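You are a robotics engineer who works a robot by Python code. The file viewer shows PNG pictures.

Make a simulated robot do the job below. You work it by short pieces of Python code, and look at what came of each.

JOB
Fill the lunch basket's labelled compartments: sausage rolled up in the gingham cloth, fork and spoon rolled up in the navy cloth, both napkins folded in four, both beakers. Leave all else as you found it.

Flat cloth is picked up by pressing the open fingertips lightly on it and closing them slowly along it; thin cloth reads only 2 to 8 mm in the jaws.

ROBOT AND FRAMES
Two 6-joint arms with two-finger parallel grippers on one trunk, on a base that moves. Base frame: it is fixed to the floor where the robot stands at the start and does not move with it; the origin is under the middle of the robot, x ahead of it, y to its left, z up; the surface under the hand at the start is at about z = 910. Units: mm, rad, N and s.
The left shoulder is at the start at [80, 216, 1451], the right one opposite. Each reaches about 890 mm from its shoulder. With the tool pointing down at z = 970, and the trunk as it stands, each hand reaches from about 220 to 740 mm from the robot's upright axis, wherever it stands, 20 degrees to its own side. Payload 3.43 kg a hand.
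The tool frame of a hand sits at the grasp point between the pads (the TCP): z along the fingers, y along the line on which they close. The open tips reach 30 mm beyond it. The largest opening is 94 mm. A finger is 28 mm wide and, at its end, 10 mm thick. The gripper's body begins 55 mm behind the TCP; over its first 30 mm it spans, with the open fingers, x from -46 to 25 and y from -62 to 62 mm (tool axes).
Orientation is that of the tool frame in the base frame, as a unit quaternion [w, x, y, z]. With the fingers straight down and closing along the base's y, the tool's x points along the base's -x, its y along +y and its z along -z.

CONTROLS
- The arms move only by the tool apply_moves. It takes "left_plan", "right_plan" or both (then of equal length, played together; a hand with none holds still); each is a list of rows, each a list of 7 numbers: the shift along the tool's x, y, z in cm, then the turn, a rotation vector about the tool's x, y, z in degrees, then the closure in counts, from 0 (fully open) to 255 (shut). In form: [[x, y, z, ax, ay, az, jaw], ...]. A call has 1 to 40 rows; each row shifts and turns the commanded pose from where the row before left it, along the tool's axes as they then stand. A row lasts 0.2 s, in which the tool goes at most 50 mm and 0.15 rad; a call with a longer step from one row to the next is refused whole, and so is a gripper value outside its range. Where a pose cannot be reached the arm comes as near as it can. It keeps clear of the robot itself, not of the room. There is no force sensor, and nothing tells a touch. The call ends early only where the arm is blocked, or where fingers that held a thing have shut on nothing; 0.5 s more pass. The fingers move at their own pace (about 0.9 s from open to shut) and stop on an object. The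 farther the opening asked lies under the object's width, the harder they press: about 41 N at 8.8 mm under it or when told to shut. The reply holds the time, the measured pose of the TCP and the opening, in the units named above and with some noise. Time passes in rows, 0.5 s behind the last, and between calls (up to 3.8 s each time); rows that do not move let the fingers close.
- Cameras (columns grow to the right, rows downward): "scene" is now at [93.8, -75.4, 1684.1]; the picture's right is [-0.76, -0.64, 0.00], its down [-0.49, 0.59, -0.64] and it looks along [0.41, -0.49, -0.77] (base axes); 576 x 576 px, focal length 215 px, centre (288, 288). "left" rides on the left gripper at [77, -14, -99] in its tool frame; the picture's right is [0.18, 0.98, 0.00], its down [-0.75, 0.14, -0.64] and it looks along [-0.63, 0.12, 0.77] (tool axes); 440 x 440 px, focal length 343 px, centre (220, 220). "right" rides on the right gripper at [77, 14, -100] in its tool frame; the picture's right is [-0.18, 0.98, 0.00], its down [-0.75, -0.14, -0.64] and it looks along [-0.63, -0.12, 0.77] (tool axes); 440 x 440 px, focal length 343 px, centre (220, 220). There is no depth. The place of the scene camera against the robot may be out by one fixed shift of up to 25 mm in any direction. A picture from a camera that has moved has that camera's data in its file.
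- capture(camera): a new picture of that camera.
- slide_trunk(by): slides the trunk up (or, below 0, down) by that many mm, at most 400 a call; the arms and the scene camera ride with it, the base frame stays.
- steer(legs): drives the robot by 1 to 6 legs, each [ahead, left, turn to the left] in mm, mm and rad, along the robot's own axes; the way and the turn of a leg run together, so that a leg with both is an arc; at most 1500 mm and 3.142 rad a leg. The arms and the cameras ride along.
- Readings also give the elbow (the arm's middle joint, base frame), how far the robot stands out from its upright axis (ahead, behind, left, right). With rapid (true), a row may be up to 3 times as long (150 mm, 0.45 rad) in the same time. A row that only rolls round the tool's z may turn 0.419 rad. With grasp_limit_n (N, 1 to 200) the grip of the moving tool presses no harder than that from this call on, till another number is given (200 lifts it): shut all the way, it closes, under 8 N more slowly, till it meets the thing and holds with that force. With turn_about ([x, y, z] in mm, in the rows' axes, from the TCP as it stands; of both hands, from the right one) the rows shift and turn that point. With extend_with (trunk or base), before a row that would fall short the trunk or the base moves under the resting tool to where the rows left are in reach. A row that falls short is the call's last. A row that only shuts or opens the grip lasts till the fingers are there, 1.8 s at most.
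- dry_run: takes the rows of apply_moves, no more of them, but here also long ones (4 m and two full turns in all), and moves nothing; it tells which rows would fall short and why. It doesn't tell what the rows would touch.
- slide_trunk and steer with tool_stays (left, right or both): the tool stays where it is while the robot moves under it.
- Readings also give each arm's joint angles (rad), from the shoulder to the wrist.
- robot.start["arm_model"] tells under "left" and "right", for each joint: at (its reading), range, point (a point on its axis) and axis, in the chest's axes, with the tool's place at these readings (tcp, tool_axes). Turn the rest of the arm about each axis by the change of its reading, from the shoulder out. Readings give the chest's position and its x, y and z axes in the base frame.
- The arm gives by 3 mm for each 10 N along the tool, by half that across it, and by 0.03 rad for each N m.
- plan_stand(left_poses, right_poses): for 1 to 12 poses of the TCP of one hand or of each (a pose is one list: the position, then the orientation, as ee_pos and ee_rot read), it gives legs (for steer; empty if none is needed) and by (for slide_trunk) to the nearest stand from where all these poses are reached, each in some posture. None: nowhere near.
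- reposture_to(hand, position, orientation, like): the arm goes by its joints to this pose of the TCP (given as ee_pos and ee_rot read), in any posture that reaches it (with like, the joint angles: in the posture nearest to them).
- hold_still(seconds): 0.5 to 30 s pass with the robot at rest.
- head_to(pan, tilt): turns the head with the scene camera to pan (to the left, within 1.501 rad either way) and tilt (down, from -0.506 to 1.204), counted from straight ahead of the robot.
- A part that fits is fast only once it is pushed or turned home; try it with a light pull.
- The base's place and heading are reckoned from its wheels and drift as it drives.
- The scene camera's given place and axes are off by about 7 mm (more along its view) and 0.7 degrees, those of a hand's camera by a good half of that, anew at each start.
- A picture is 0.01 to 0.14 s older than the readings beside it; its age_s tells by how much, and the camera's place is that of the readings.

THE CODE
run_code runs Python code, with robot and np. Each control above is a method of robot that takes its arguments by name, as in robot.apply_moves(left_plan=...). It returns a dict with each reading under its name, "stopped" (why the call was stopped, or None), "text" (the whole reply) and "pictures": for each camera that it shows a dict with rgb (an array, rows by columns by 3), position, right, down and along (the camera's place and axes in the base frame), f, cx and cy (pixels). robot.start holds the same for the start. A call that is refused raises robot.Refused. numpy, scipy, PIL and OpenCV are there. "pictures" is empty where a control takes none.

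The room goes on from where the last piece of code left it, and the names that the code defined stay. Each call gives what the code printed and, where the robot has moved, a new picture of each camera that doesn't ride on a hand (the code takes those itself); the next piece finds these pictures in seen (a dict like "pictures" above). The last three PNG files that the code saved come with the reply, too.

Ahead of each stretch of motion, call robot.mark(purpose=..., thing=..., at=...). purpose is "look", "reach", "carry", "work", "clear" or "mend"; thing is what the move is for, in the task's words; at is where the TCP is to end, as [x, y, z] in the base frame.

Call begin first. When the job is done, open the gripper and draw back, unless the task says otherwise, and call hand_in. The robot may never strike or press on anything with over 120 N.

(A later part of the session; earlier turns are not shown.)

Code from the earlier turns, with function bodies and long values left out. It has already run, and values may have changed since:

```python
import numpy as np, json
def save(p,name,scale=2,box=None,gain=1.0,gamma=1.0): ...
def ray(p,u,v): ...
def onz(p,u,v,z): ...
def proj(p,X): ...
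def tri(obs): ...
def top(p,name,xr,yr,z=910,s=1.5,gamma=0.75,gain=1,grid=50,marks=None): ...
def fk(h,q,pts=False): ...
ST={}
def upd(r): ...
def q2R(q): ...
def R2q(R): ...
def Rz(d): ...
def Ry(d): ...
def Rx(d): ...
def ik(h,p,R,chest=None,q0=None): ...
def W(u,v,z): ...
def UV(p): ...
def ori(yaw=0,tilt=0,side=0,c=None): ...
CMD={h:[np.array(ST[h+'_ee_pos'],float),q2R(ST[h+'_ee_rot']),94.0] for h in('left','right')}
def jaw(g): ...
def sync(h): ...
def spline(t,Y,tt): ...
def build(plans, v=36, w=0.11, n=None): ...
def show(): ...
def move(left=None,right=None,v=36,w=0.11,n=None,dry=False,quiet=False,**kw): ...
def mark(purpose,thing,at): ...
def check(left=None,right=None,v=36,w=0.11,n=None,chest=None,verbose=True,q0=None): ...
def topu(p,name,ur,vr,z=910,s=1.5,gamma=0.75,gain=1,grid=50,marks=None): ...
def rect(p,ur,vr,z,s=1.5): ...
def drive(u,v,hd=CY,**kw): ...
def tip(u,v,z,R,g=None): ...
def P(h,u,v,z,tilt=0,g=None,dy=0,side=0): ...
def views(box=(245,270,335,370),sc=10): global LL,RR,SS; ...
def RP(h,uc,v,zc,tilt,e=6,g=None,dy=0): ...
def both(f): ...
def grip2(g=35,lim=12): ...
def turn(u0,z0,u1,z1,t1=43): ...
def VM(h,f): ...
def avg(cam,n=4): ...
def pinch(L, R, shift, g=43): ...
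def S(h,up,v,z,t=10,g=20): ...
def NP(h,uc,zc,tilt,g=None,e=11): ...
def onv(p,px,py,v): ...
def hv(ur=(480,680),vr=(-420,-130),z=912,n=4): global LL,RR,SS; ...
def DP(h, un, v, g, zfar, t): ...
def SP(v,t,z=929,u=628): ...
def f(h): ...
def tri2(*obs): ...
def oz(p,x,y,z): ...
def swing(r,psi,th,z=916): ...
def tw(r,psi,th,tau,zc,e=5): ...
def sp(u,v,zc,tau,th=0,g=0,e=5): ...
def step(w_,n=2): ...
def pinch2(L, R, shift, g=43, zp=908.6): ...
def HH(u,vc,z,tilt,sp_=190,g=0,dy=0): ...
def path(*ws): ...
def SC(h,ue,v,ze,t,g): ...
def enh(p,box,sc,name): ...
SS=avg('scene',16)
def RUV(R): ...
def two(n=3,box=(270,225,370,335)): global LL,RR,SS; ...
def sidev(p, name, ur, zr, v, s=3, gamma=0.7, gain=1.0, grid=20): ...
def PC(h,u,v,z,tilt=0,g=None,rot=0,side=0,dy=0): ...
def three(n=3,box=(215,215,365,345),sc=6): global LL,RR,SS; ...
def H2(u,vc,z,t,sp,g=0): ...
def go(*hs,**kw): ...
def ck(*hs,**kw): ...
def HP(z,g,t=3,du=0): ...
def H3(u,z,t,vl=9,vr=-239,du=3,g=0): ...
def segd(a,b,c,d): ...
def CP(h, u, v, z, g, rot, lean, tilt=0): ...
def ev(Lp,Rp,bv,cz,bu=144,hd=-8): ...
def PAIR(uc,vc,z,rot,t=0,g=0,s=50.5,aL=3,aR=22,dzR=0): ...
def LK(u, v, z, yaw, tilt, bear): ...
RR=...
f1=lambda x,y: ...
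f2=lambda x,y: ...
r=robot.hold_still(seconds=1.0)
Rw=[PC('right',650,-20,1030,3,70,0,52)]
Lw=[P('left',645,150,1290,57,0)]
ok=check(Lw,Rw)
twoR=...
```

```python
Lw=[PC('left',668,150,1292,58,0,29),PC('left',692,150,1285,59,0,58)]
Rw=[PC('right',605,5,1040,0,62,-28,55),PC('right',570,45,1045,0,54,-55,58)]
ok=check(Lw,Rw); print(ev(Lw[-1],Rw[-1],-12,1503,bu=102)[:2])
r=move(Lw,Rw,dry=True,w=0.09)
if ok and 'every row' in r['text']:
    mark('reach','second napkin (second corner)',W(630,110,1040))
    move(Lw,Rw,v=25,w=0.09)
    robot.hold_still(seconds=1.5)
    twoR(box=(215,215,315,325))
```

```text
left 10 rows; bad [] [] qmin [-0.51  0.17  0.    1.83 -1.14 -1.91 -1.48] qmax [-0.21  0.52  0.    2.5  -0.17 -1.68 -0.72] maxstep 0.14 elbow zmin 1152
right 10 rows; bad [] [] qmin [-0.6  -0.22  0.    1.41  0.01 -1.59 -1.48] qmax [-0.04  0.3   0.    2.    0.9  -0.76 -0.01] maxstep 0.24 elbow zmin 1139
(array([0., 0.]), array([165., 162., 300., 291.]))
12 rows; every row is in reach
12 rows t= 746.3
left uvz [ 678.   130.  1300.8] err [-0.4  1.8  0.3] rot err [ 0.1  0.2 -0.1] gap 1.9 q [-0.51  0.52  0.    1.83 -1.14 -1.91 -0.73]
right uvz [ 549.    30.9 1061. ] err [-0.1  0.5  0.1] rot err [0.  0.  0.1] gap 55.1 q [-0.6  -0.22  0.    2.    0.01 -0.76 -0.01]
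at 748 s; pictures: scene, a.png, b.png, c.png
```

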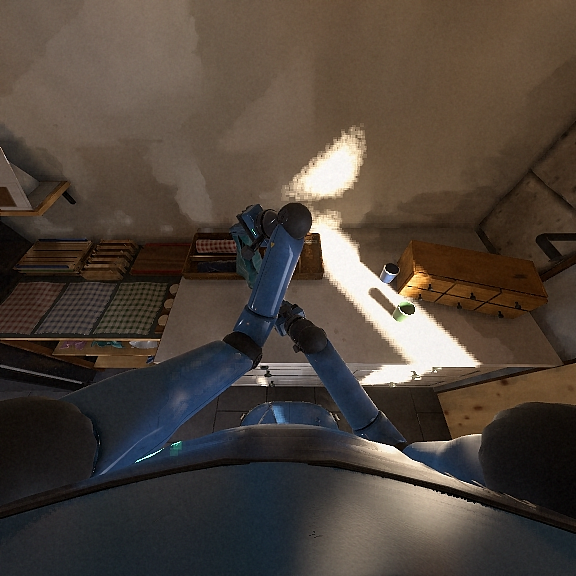

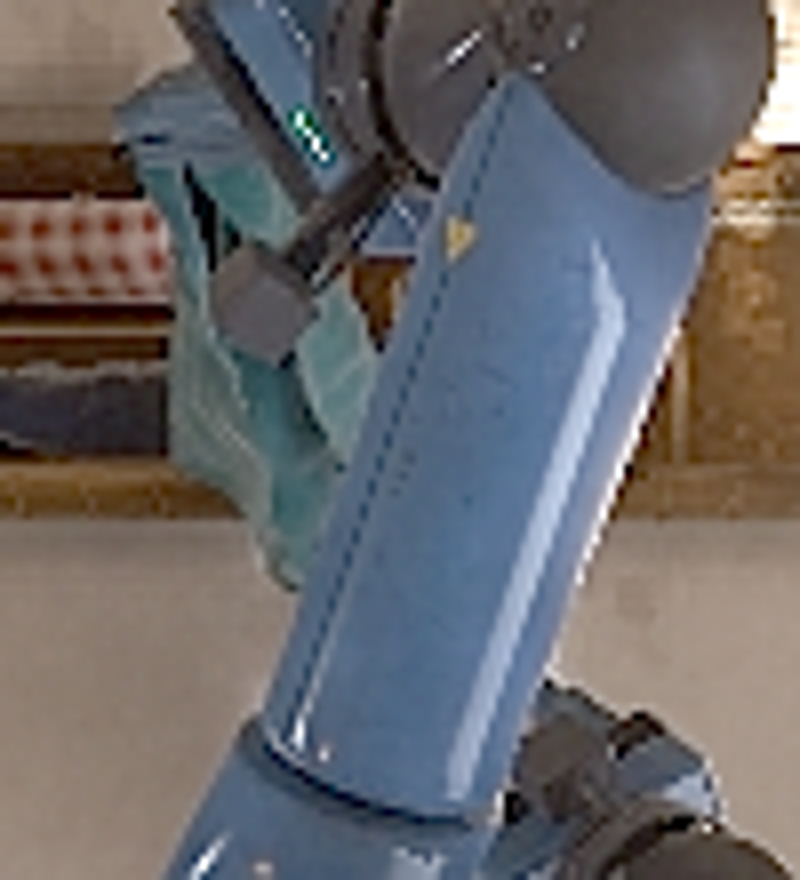

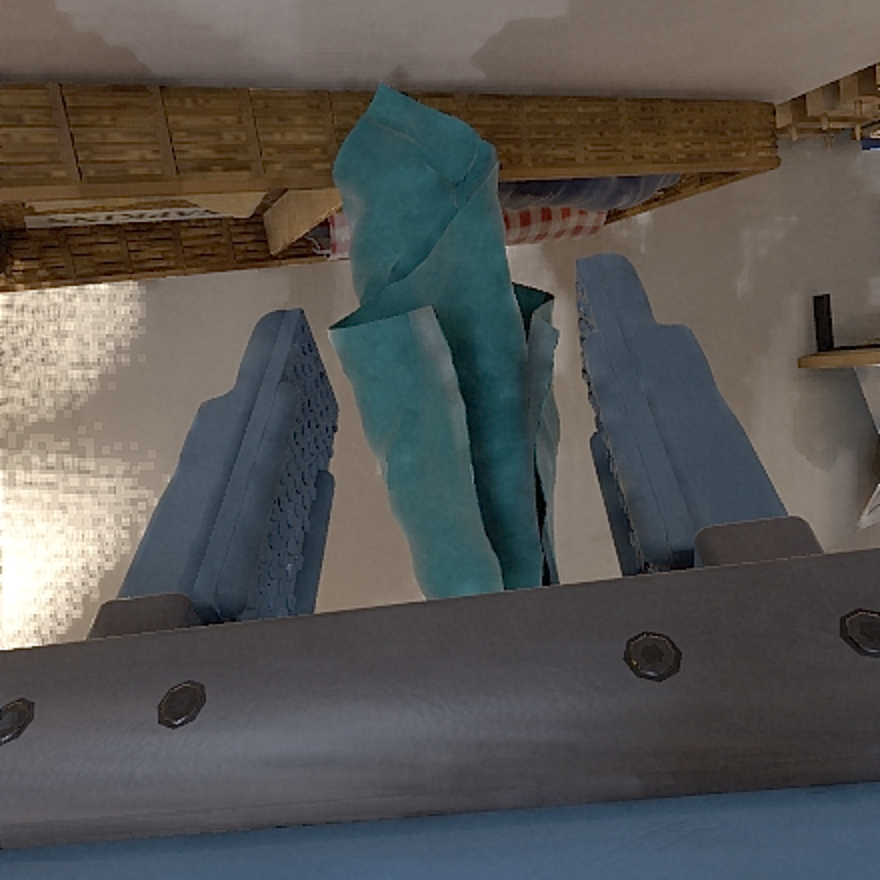

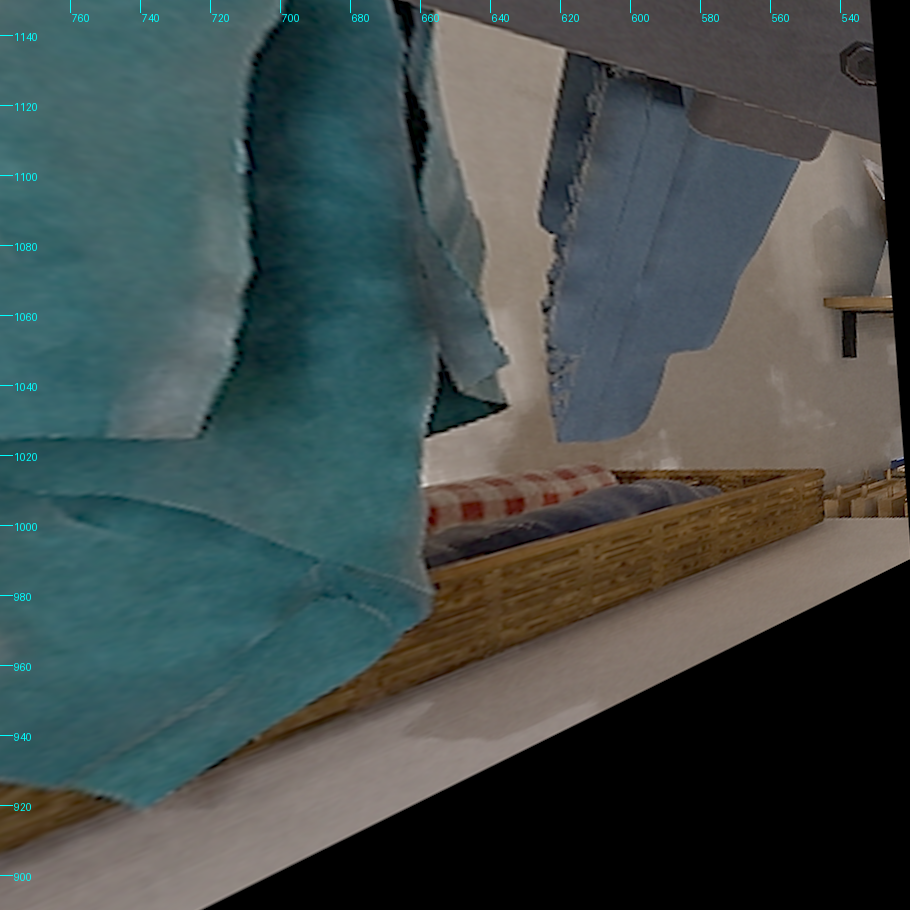

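```python
RK1=avg('right',6); save(RK1,'a.png',2,gamma=0.65,gain=1.1)
def ray(p,x,y):
    d=np.array(p['along'])+(x-p['cx'])/p['f']*np.array(p['right'])+(y-p['cy'])/p['f']*np.array(p['down'])
    return UV(np.array(p['position'])),UV(d/np.linalg.norm(d))
for nm,(x,y) in dict(corner=(216,152.5),fold=(165,164.5),other=(277,148),bottom=(191,42)).items():
    o,d=ray(RK1,x,y); print(nm,[np.round(o+d*t) for t in (220,250,280,310)])
```

```text
corner [array([ 629.,   76., 1032.]), array([ 655.,   91., 1030.]), array([ 681.,  106., 1028.]), array([ 707.,  121., 1026.])]
fold [array([ 643.,   47., 1034.]), array([ 671.,   58., 1033.]), array([ 699.,   68., 1031.]), array([ 727.,   79., 1029.])]
other [array([ 608.,  108., 1036.]), array([ 631.,  127., 1034.]), array([ 654.,  146., 1033.]), array([ 677.,  165., 1031.])]
bottom [array([619.,  66., 970.]), array([644.,  80., 959.]), array([669.,  93., 949.]), array([694., 106., 938.])]
at 748 s; pictures: a.png
```

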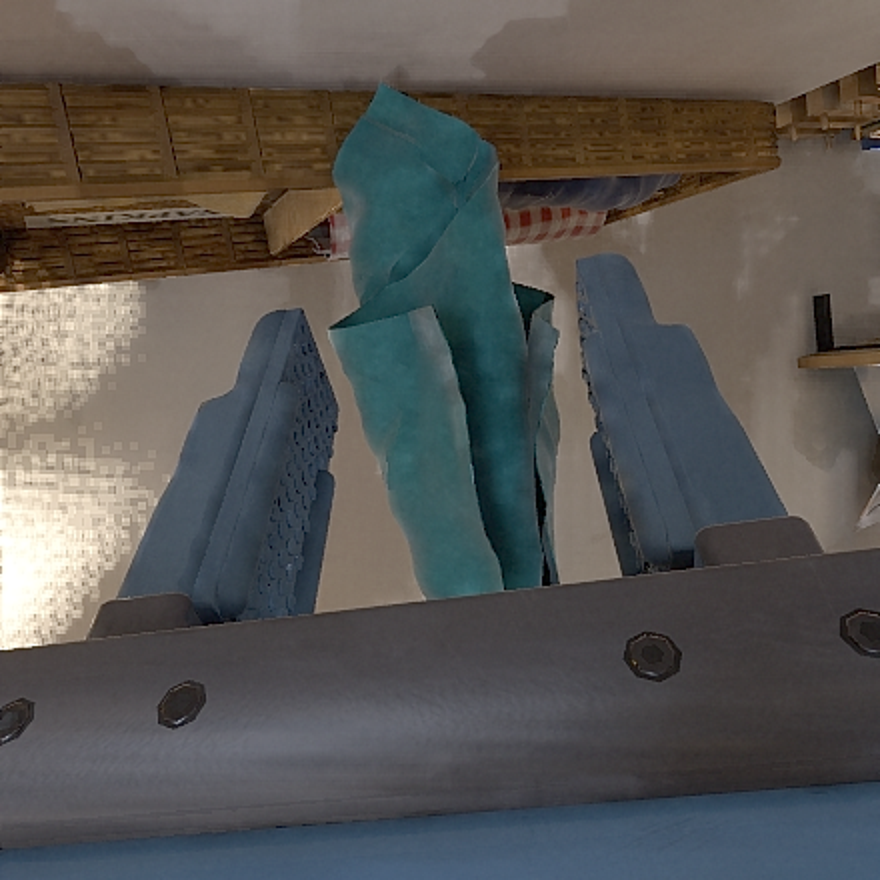

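```python
print(UV(np.array(ST['left_elbow'])),UV(np.array(ST['right_elbow'])))
for rr,sd in [(-75,60),(-75,72),(-90,72),(-90,80)]:
    b=np.radians(rr+90)
    for back in (55,-15):
        p=PC('right',672-back*np.cos(b),92-back*np.sin(b),1040,0,50,rr,sd)
        e=ev(CMD['left'],p,-12,1503,bu=102)
        print(rr,sd,back,e[0],e[1],e[3],np.round(UV(p[0]-205*p[1][:,2])))
        move(None,[p],dry=True)
```

```text
[ 365.2429657   102.83275747 1208.        ] [ 145.23761055 -250.22197442 1142.        ]
-75 60 55 [0. 0.] [100. 100. 288. 269.] [-0.81 -0.02  0.    1.76 -0.63 -0.87  0.74] [ 422.   25. 1157.]
4 rows; every row is in reach
-75 60 -15 [0. 0.] [119. 124. 240. 234.] [-0.72  0.15  0.    1.56 -0.57 -0.8   0.66] [ 490.   43. 1157.]
4 rows; every row is in reach
-75 72 55 [0. 0.] [129. 129. 334. 289.] [-0.84 -0.06  0.    1.67 -1.   -0.67  1.08] [ 403.   20. 1113.]
4 rows; every row is in reach
-75 72 -15 [0. 0.] [144. 149. 287. 266.] [-0.74  0.1   0.    1.48 -0.95 -0.57  1.02] [ 471.   38. 1113.]
4 rows; every row is in reach
-90 72 55 [0. 0.] [ 97.  98. 338. 290.] [-0.99  0.08  0.    1.51 -1.19 -1.02  1.35] [ 394.   92. 1113.]
6 rows; every row is in reach
-90 72 -15 [0. 0.] [116. 135. 288. 266.] [-0.85  0.2   0.    1.35 -1.18 -0.88  1.33] [ 464.   92. 1113.]
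6 rows; every row is in reach
-90 80 55 [0. 0.] [125. 128. 365. 302.] [-1.    0.08  0.    1.41 -1.42 -1.    1.56] [ 386.   92. 1081.]
7 rows; every row is in reach
-90 80 -15 [0. 0.] [133. 154. 318. 281.] [-0.86  0.21  0.    1.24 -1.44 -0.85  1.58] [ 456.   92. 1081.]
7 rows; every row is in reach
at 748 s; pictures: scene
```

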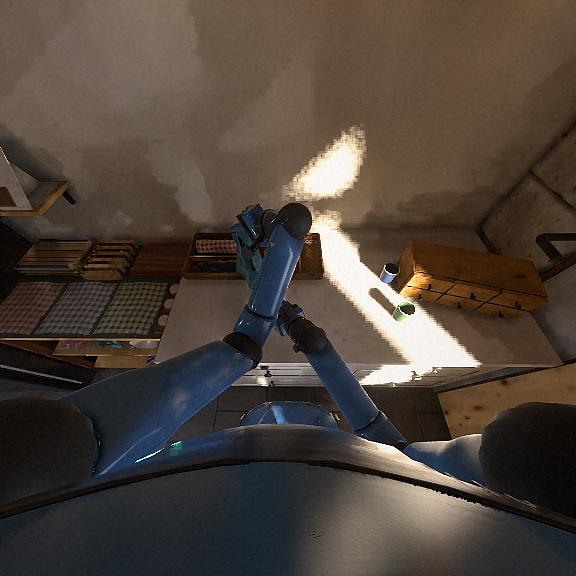

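```python
Rw=[PC('right',600,65,1042,0,54,-70,72),PC('right',622,92,1042,0,50,-88,78)]
ok=check(None,Rw); print([ev(CMD['left'],p,-12,1503,bu=102)[1] for p in Rw])
r=move(None,Rw,dry=True)
if ok and 'every row' in r['text']:
    move(None,Rw,v=25,w=0.11)
    RK2=avg('right',6); save(RK2,'a.png',2,gamma=0.65,gain=1.1)
```

```text
right 8 rows; bad [] [] qmin [-0.97 -0.22  0.    1.46 -1.35 -0.94 -0.01] qmax [-0.6   0.06  0.    2.    0.01 -0.56  1.48] maxstep 0.31 elbow zmin 1139
[array([147., 147., 344., 297.]), array([119., 120., 353., 295.])]
8 rows; every row is in reach
8 rows t= 750.1
left uvz [ 677.9  129.8 1301. ] err [-0.4  1.6  0.5] rot err [ 0.1  0.1 -0.2] gap 1.9 q [-0.51  0.52  0.    1.84 -1.14 -1.91 -0.73]
right uvz [ 592.2   91.5 1048.7] err [-0.4  0.5  0.5] rot err [-0.1  0.  -0. ] gap 49.2 q [-0.97  0.06  0.    1.46 -1.35 -0.94  1.48]
at 750 s; pictures: scene, a.png
```

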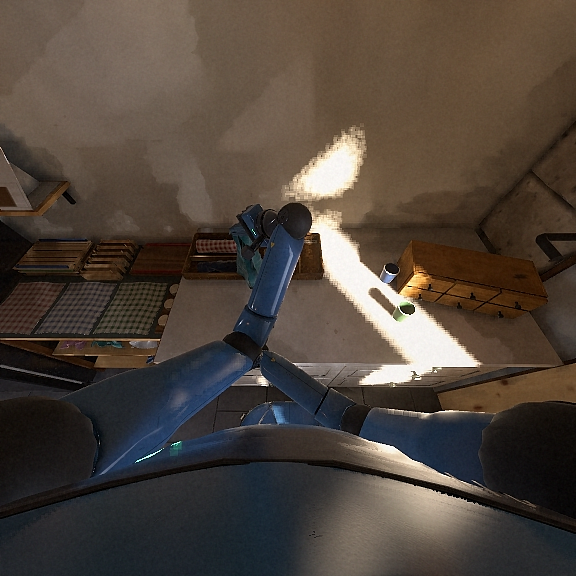

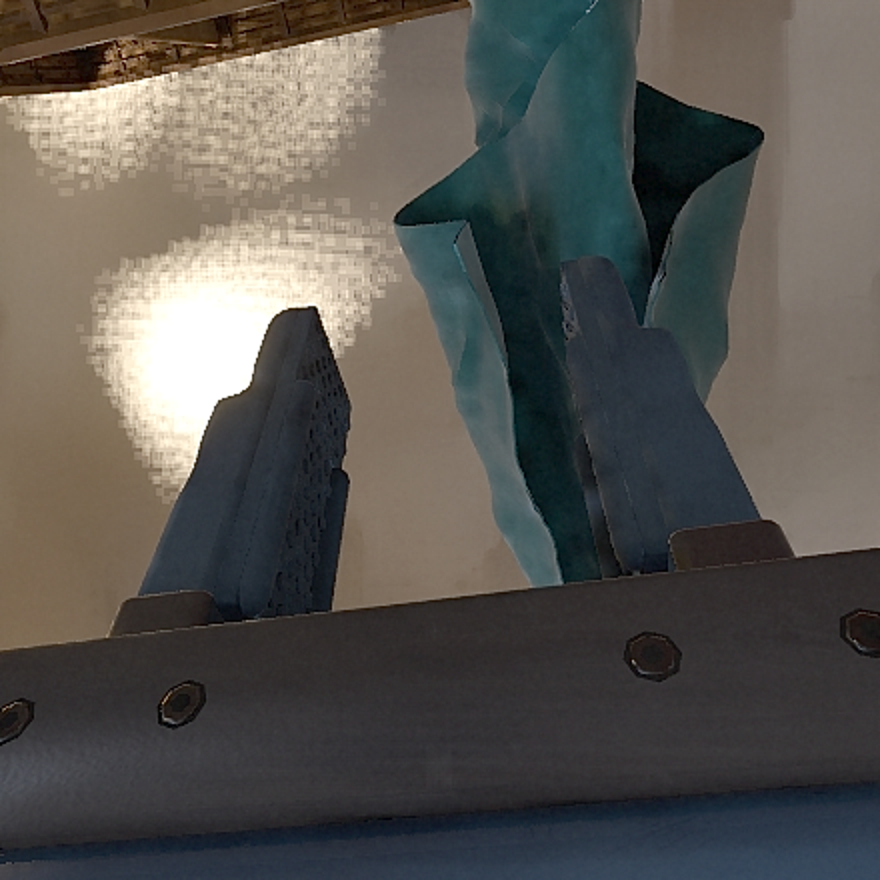

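```python
k1=lambda x,y:(RK1,x/2,y/2); k2=lambda x,y:(RK2,x/2,y/2)
print('bend',tri2(k1(432,305),k2(468,221)))
print('tip',tri2(k1(410,313),k2(455,245)))
print('fold',tri2(k1(330,329),k2(394,220)))
print('left lobe',tri2(k1(554,296),k2(764,132)))
print('edge up',tri2(k1(468,420),k2(507,365)))
save(RK2,'a.png',6,box=(180,80,300,220),gamma=0.6,gain=1.2); save(RK1,'b.png',6,box=(150,130,270,270),gamma=0.6,gain=1.2)
```

```text
bend (array([ 674.1,  101.5, 1027.8]), array([0.9, 0.9]))
tip (array([ 679. ,   95.5, 1032. ]), array([2., 2.]))
fold (array([ 719.8,   76.3, 1030.1]), array([0.3, 0.3]))
left lobe (array([ 723.9,  202. , 1026.8]), array([1.5, 1.5]))
edge up (array([ 672.1,  107.1, 1073. ]), array([2.7, 2.7]))
at 750 s; pictures: a.png, b.png
```

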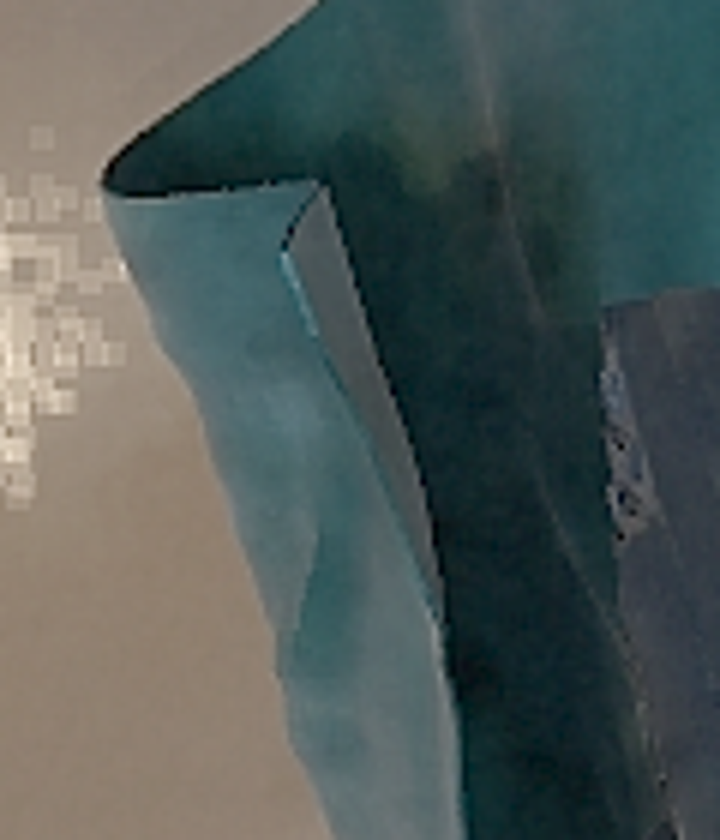

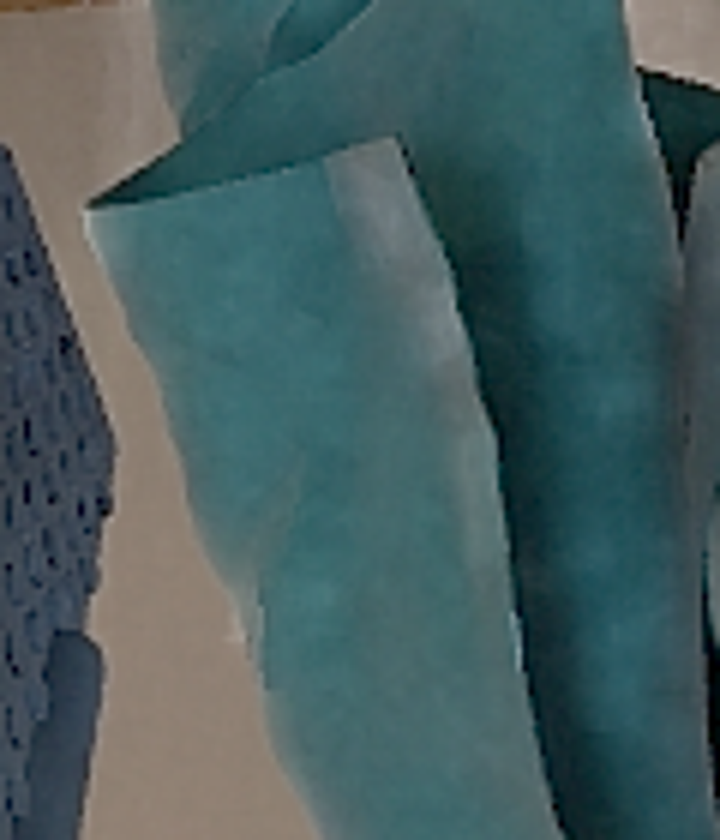

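```python
c,_=tri2(k1(432,305),k2(455,245)); b,e=tri2(k1(410,313),k2(468,221)); print(c,_,b,e)
Rw=[PC('right',c[0]+27,c[1]+2,c[2]+12,0,36,-88,78)]
r=move(None,Rw,dry=True)
if 'every row' in r['text']:
    mark('reach','second napkin (second corner)',Rw[0][0])
    move(None,Rw,v=20)
    RK3=avg('right',4); save(RK3,'a.png',2,gamma=0.65,gain=1.1)
```

```text
[ 663.6   96.4 1030. ] [0.7 0.7] [ 691.3  101.  1029.7] [0.4 0.4]
2 rows; every row is in reach
4 rows t= 751.4
left uvz [ 678.1  130.  1300.9] err [-0.3  1.8  0.4] rot err [ 0.1  0.1 -0.2] gap 1.9 q [-0.51  0.52  0.    1.84 -1.14 -1.91 -0.73]
right uvz [ 661.3   97.3 1048.6] err [ 0.  -0.1  0.4] rot err [-0.1  0.  -0. ] gap 35.9 q [-0.84  0.2   0.    1.28 -1.37 -0.81  1.49]
at 752 s; pictures: scene, a.png
```

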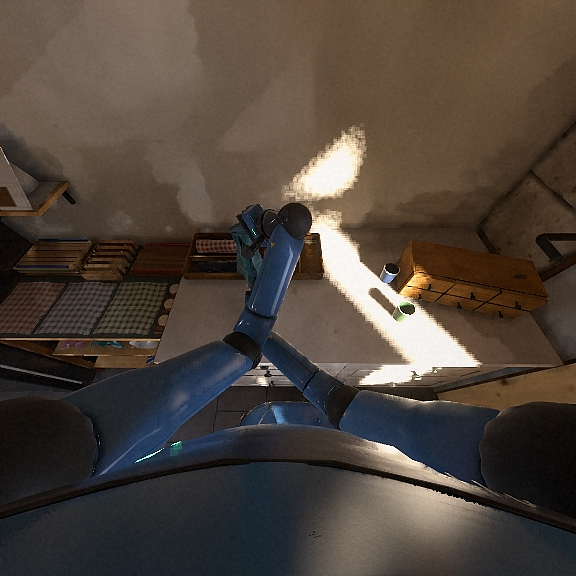

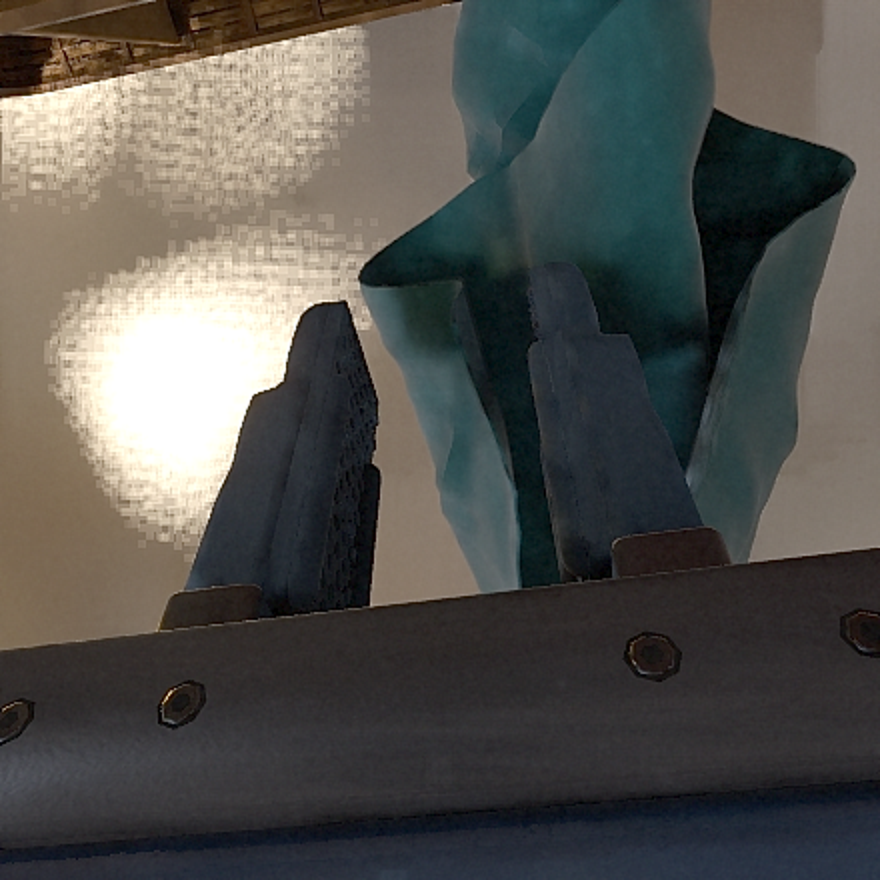

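```python
p=PC('right',c[0]+27,c[1]+2,c[2]+12,0,0,-88,78)
move(None,[p,p],n=[4,1],grasp_limit_n=200)
RK3=avg('right',4); save(RK3,'a.png',2,gamma=0.65,gain=1.1)
# spread path, dry
Lt=[(690,150,1283,58,50),(675,135,1275,56,36),(650,100,1250,52,22),(620,55,1215,46,10),(590,22,1190,41,0)]
Rt=[(680,45,1055,-62,70,6),(662,-35,1085,-42,56,14),(640,-110,1120,-26,38,24),(615,-180,1158,-12,18,33),(590,-222,1190,0,0,41)]
Lw=[PC('left',u,v,z,t,0,r) for u,v,z,t,r in Lt]
Rw=[PC('right',u,v,z,t,0,r,s) for u,v,z,r,s,t in Rt]
print('now',round(np.linalg.norm(np.array([692,150,1285])-np.array([c[0]+27,c[1]+2,c[2]+12]))),[round(np.linalg.norm(np.array(a[:3])-np.array(b[:3]))) for a,b in zip(Lt,Rt)])
check(Lw,Rw); print([ev(a,b,-12,1503,bu=102)[1].min() for a,b in zip(Lw,Rw)])
r=move(Lw,Rw,dry=True,v=22,w=0.1)
```

```text
5 rows t= 753.4
left uvz [ 678.1  130.  1301. ] err [-0.3  1.8  0.5] rot err [ 0.1  0.1 -0.2] gap 1.9 q [-0.51  0.52  0.    1.84 -1.14 -1.91 -0.73]
right uvz [ 661.1   97.7 1048.3] err [-0.1  0.3  0.1] rot err [-0.2  0.  -0.1] gap 5.2 q [-0.84  0.2   0.    1.28 -1.36 -0.81  1.49]
now 248 [251, 255, 247, 242, 244]
left 20 rows; bad [] [] qmin [-0.63  0.13  0.    1.83 -1.14 -1.91 -1.17] qmax [-0.5   0.52  0.    2.31 -0.4  -1.78 -0.72] maxstep 0.05 elbow zmin 1149
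right 20 rows; bad [] [] qmin [-0.84 -0.06  0.    1.28 -1.37 -1.76 -1.56] qmax [ 0.01  0.2   0.    2.5   0.47 -0.45  1.49] maxstep 0.47 elbow zmin 1140
[np.float64(190.0), np.float64(250.0), np.float64(251.0), np.float64(246.0), np.float64(244.0)]
21 rows; every row is in reach
at 754 s; pictures: scene, a.png
```

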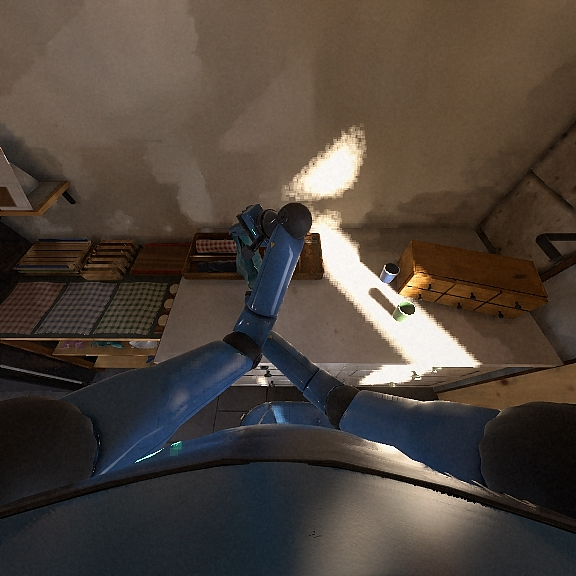

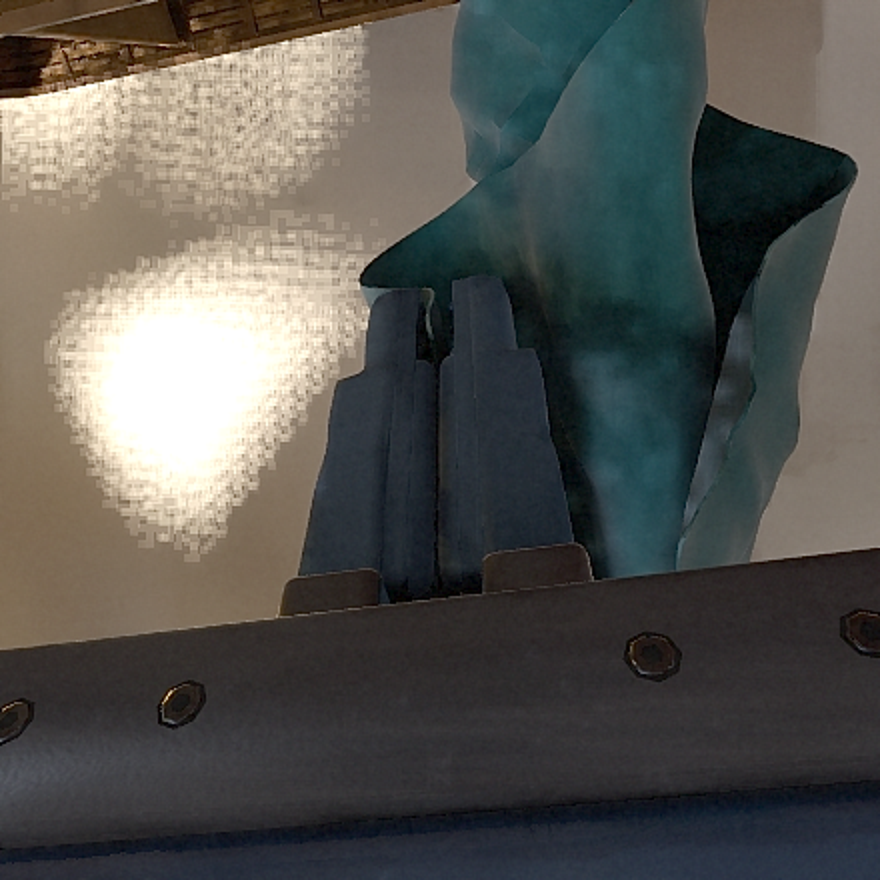

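```python
Lt=[(688,146,1275,58,50),(672,128,1262,56,36),(645,92,1242,52,22),(608,46,1212,46,10),(570,8,1192,41,0)]
Rt=[(678,45,1058,-64,70,6),(658,-32,1085,-45,56,14),(632,-112,1120,-28,38,24),(600,-188,1160,-13,18,33),(570,-238,1192,0,0,41)]
Lw=[PC('left',u,v,z,t,0,r) for u,v,z,t,r in Lt]
Rw=[PC('right',u,v,z,t,0,r,s) for u,v,z,r,s,t in Rt]
print([round(np.linalg.norm(np.array(a[:3])-np.array(b[:3]))) for a,b in zip(Lt,Rt)])
ok=check(Lw,Rw)
r=move(Lw,Rw,dry=True,v=22,w=0.085)
if ok and 'every row' in r['text']:
    mark('work','second napkin (spread it between the hands)',Rw[-1][0])
    move(Lw,Rw,v=22,w=0.085)
    robot.hold_still(seconds=1.0)
    three(4,box=(245,225,395,355))
```

```text
[240, 239, 238, 240, 246]
left 20 rows; bad [] [] qmin [-0.7   0.11  0.    1.83 -1.14 -1.91 -1.13] qmax [-0.51  0.52  0.    2.34 -0.45 -1.77 -0.72] maxstep 0.05 elbow zmin 1148
right 20 rows; bad [] [] qmin [-0.84 -0.07  0.    1.28 -1.37 -1.78 -1.6 ] qmax [ 0.06  0.2   0.    2.56  0.39 -0.48  1.49] maxstep 0.42 elbow zmin 1140
25 rows; every row is in reach
25 rows t= 759.1
left uvz [ 549.7    9.5 1214.6] err [-0.6  1.5 -0. ] rot err [ 0.2 -0.   0. ] gap 1.9 q [-0.7   0.11  0.    2.34 -0.45 -1.84 -1.14]
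right uvz [ 549.9 -237.8 1215.3] err [-0.4  0.2  0.7] rot err [-0.1 -0.  -0.1] gap 4.8 q [ 0.05 -0.07  0.    2.56  0.03 -1.78 -1.6 ]
at 760 s; pictures: scene, a.png, b.png
```

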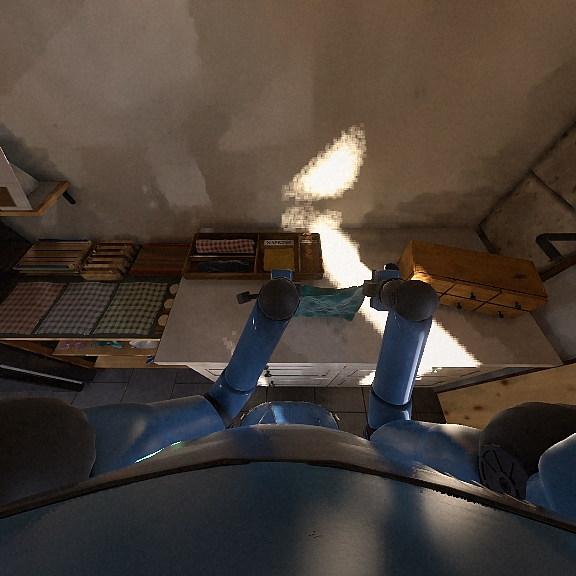

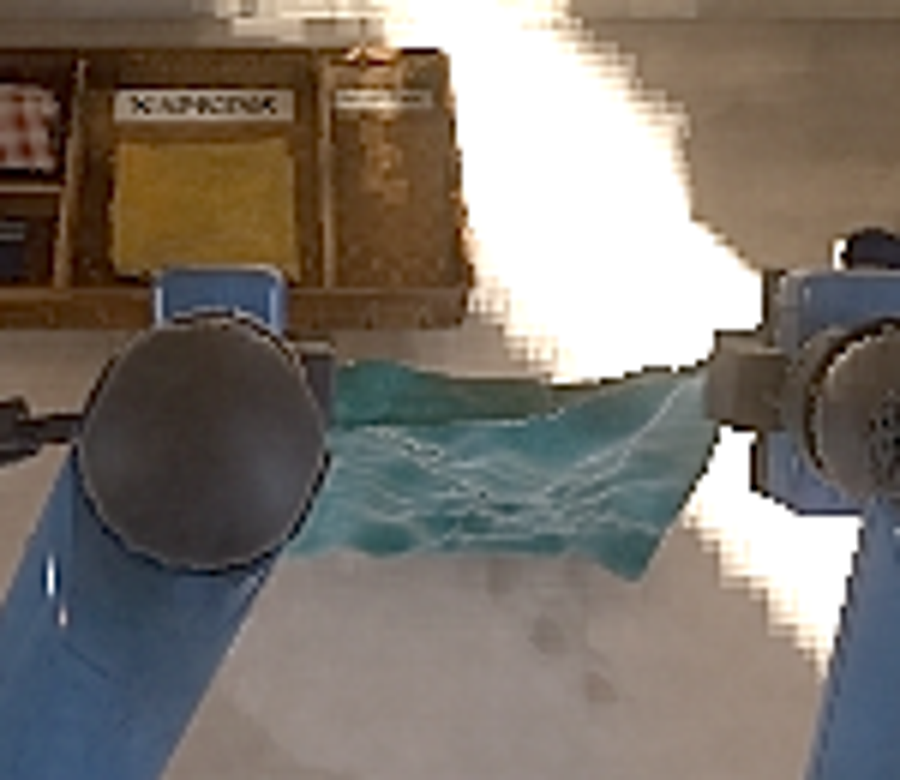

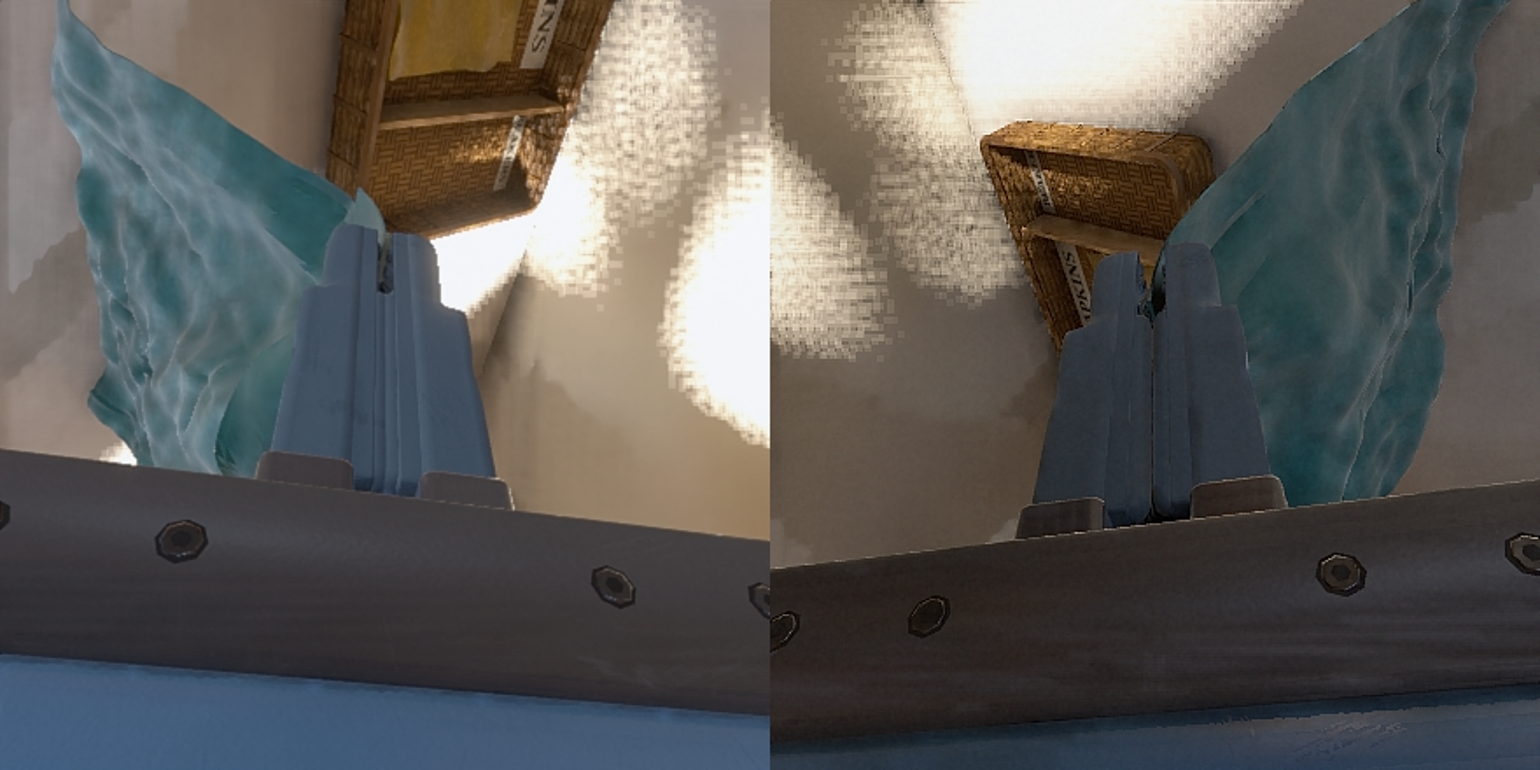

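```python
hs=[H2(588,-115,1180,40,252),H2(668,-115,1112,30,252),H2(750,-115,1050,24,252)]
ok=ck(*hs)
if ok:
    mark('work','second napkin (lay its lower half for the first fold)',hs[-1][0][0])
    go(*hs,v=16)
    three(4,box=(245,225,395,355))
    topu(SS,'c.png',(500,800),(-320,80),913,2.5,gamma=0.6)
```

```text
left 7 rows; bad [] [] qmin [-0.7   0.11  0.    1.41 -0.45 -1.84 -1.2 ] qmax [-0.39  0.48  0.    2.34 -0.16 -1.5  -1.13] maxstep 0.18 elbow zmin 1148
right 7 rows; bad [] [] qmin [ 0.04 -0.07  0.    1.59  0.01 -1.77 -1.61] qmax [ 0.07  0.37  0.    2.56  0.04 -1.54 -1.6 ] maxstep 0.18 elbow zmin 1140
16 rows t= 764.3
left uvz [ 737.1   12.4 1077.3] err [-0.7  1.4 -0.1] rot err [ 0.3 -0.2  0.1] gap 1.9 q [-0.39  0.48  0.    1.42 -0.16 -1.5  -1.2 ]
right uvz [ 737.9 -240.8 1078.2] err [0.1 0.2 0.8] rot err [0.1 0.1 0.3] gap 4.8 q [ 0.04  0.37  0.    1.59  0.02 -1.54 -1.61]
at 764 s; pictures: scene, a.png, b.png, c.png
```

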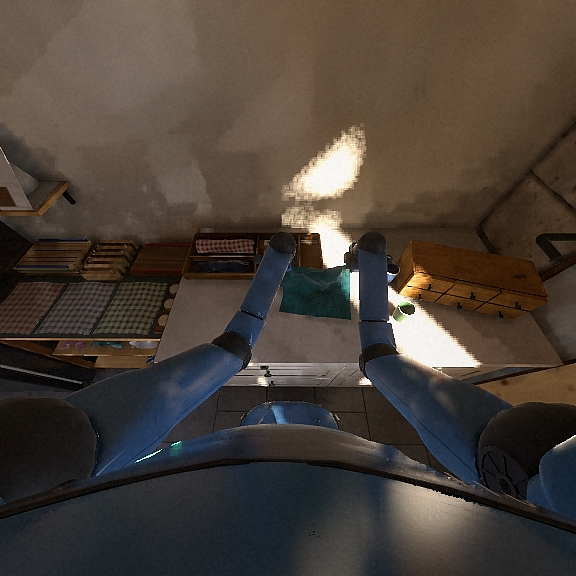

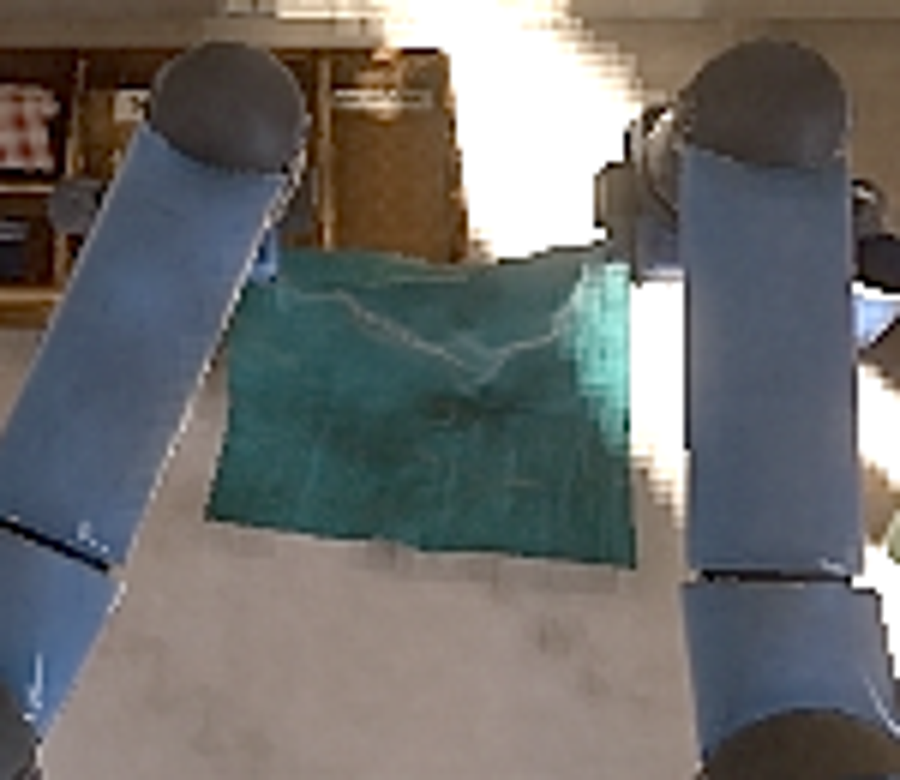

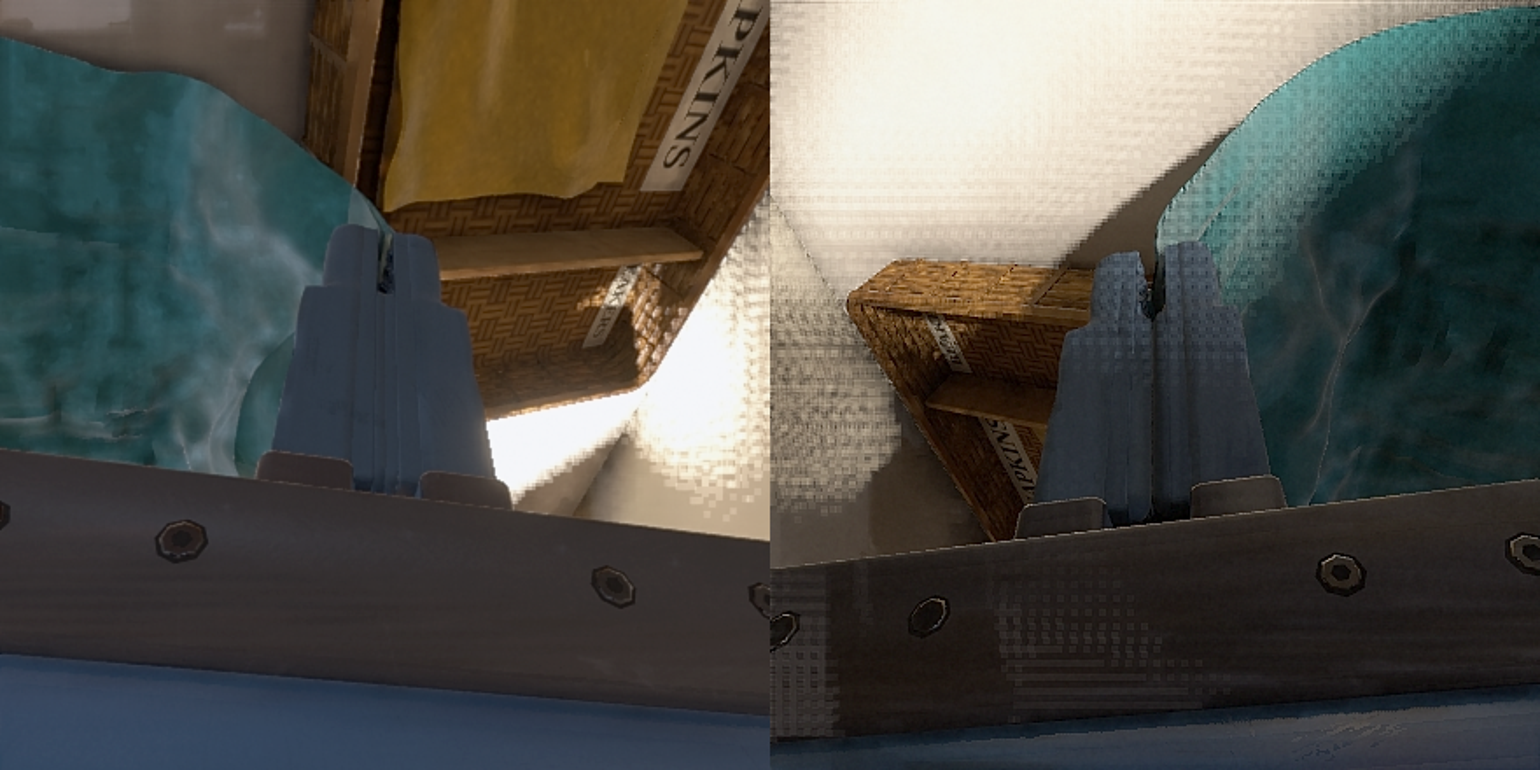

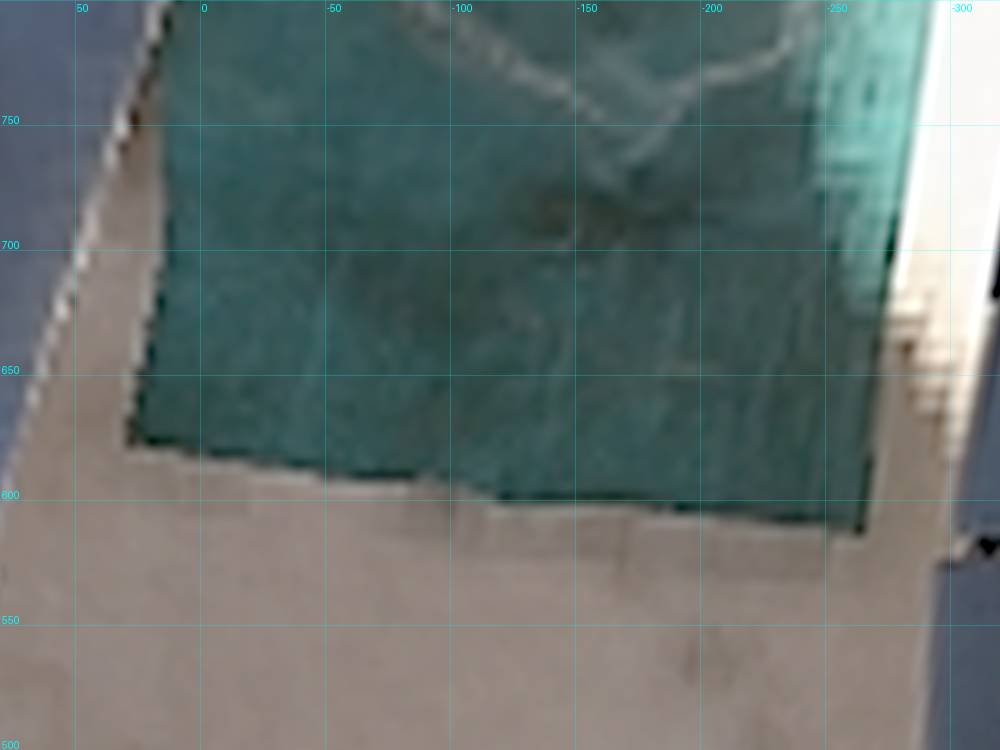

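```python
hs=[(P('left',760,11,1044,24,0),P('right',793,-238,1052,25,0))]
ok=ck(*hs)
mark('work','second napkin (square up the lower half)',hs[-1][1][0])
go(*hs,v=12)
three(4,box=(245,225,395,355))
topu(SS,'c.png',(500,800),(-320,80),913,2.5,gamma=0.6)
```

```text
left 2 rows; bad [] [] qmin [-0.39  0.48  0.    1.35 -0.16 -1.5  -1.2 ] qmax [-0.39  0.5   0.    1.41 -0.15 -1.47 -1.2 ] maxstep 0.03 elbow zmin 1200
right 2 rows; bad [] [] qmin [ 0.03  0.37  0.    1.42  0.01 -1.54 -1.6 ] qmax [ 0.04  0.48  0.    1.59  0.01 -1.46 -1.59] maxstep 0.09 elbow zmin 1179
4 rows t= 765.6
left uvz [ 747.7   12.  1071.2] err [-0.1  1.  -0.2] rot err [ 0.3 -0.2  0.1] gap 1.9 q [-0.39  0.5   0.    1.36 -0.16 -1.47 -1.2 ]
right uvz [ 780.6 -237.8 1079.7] err [0.3 0.2 0.5] rot err [ 0.2 -0.1  0.2] gap 4.8 q [ 0.03  0.48  0.    1.42  0.02 -1.46 -1.6 ]
at 766 s; pictures: scene, a.png, b.png, c.png
```

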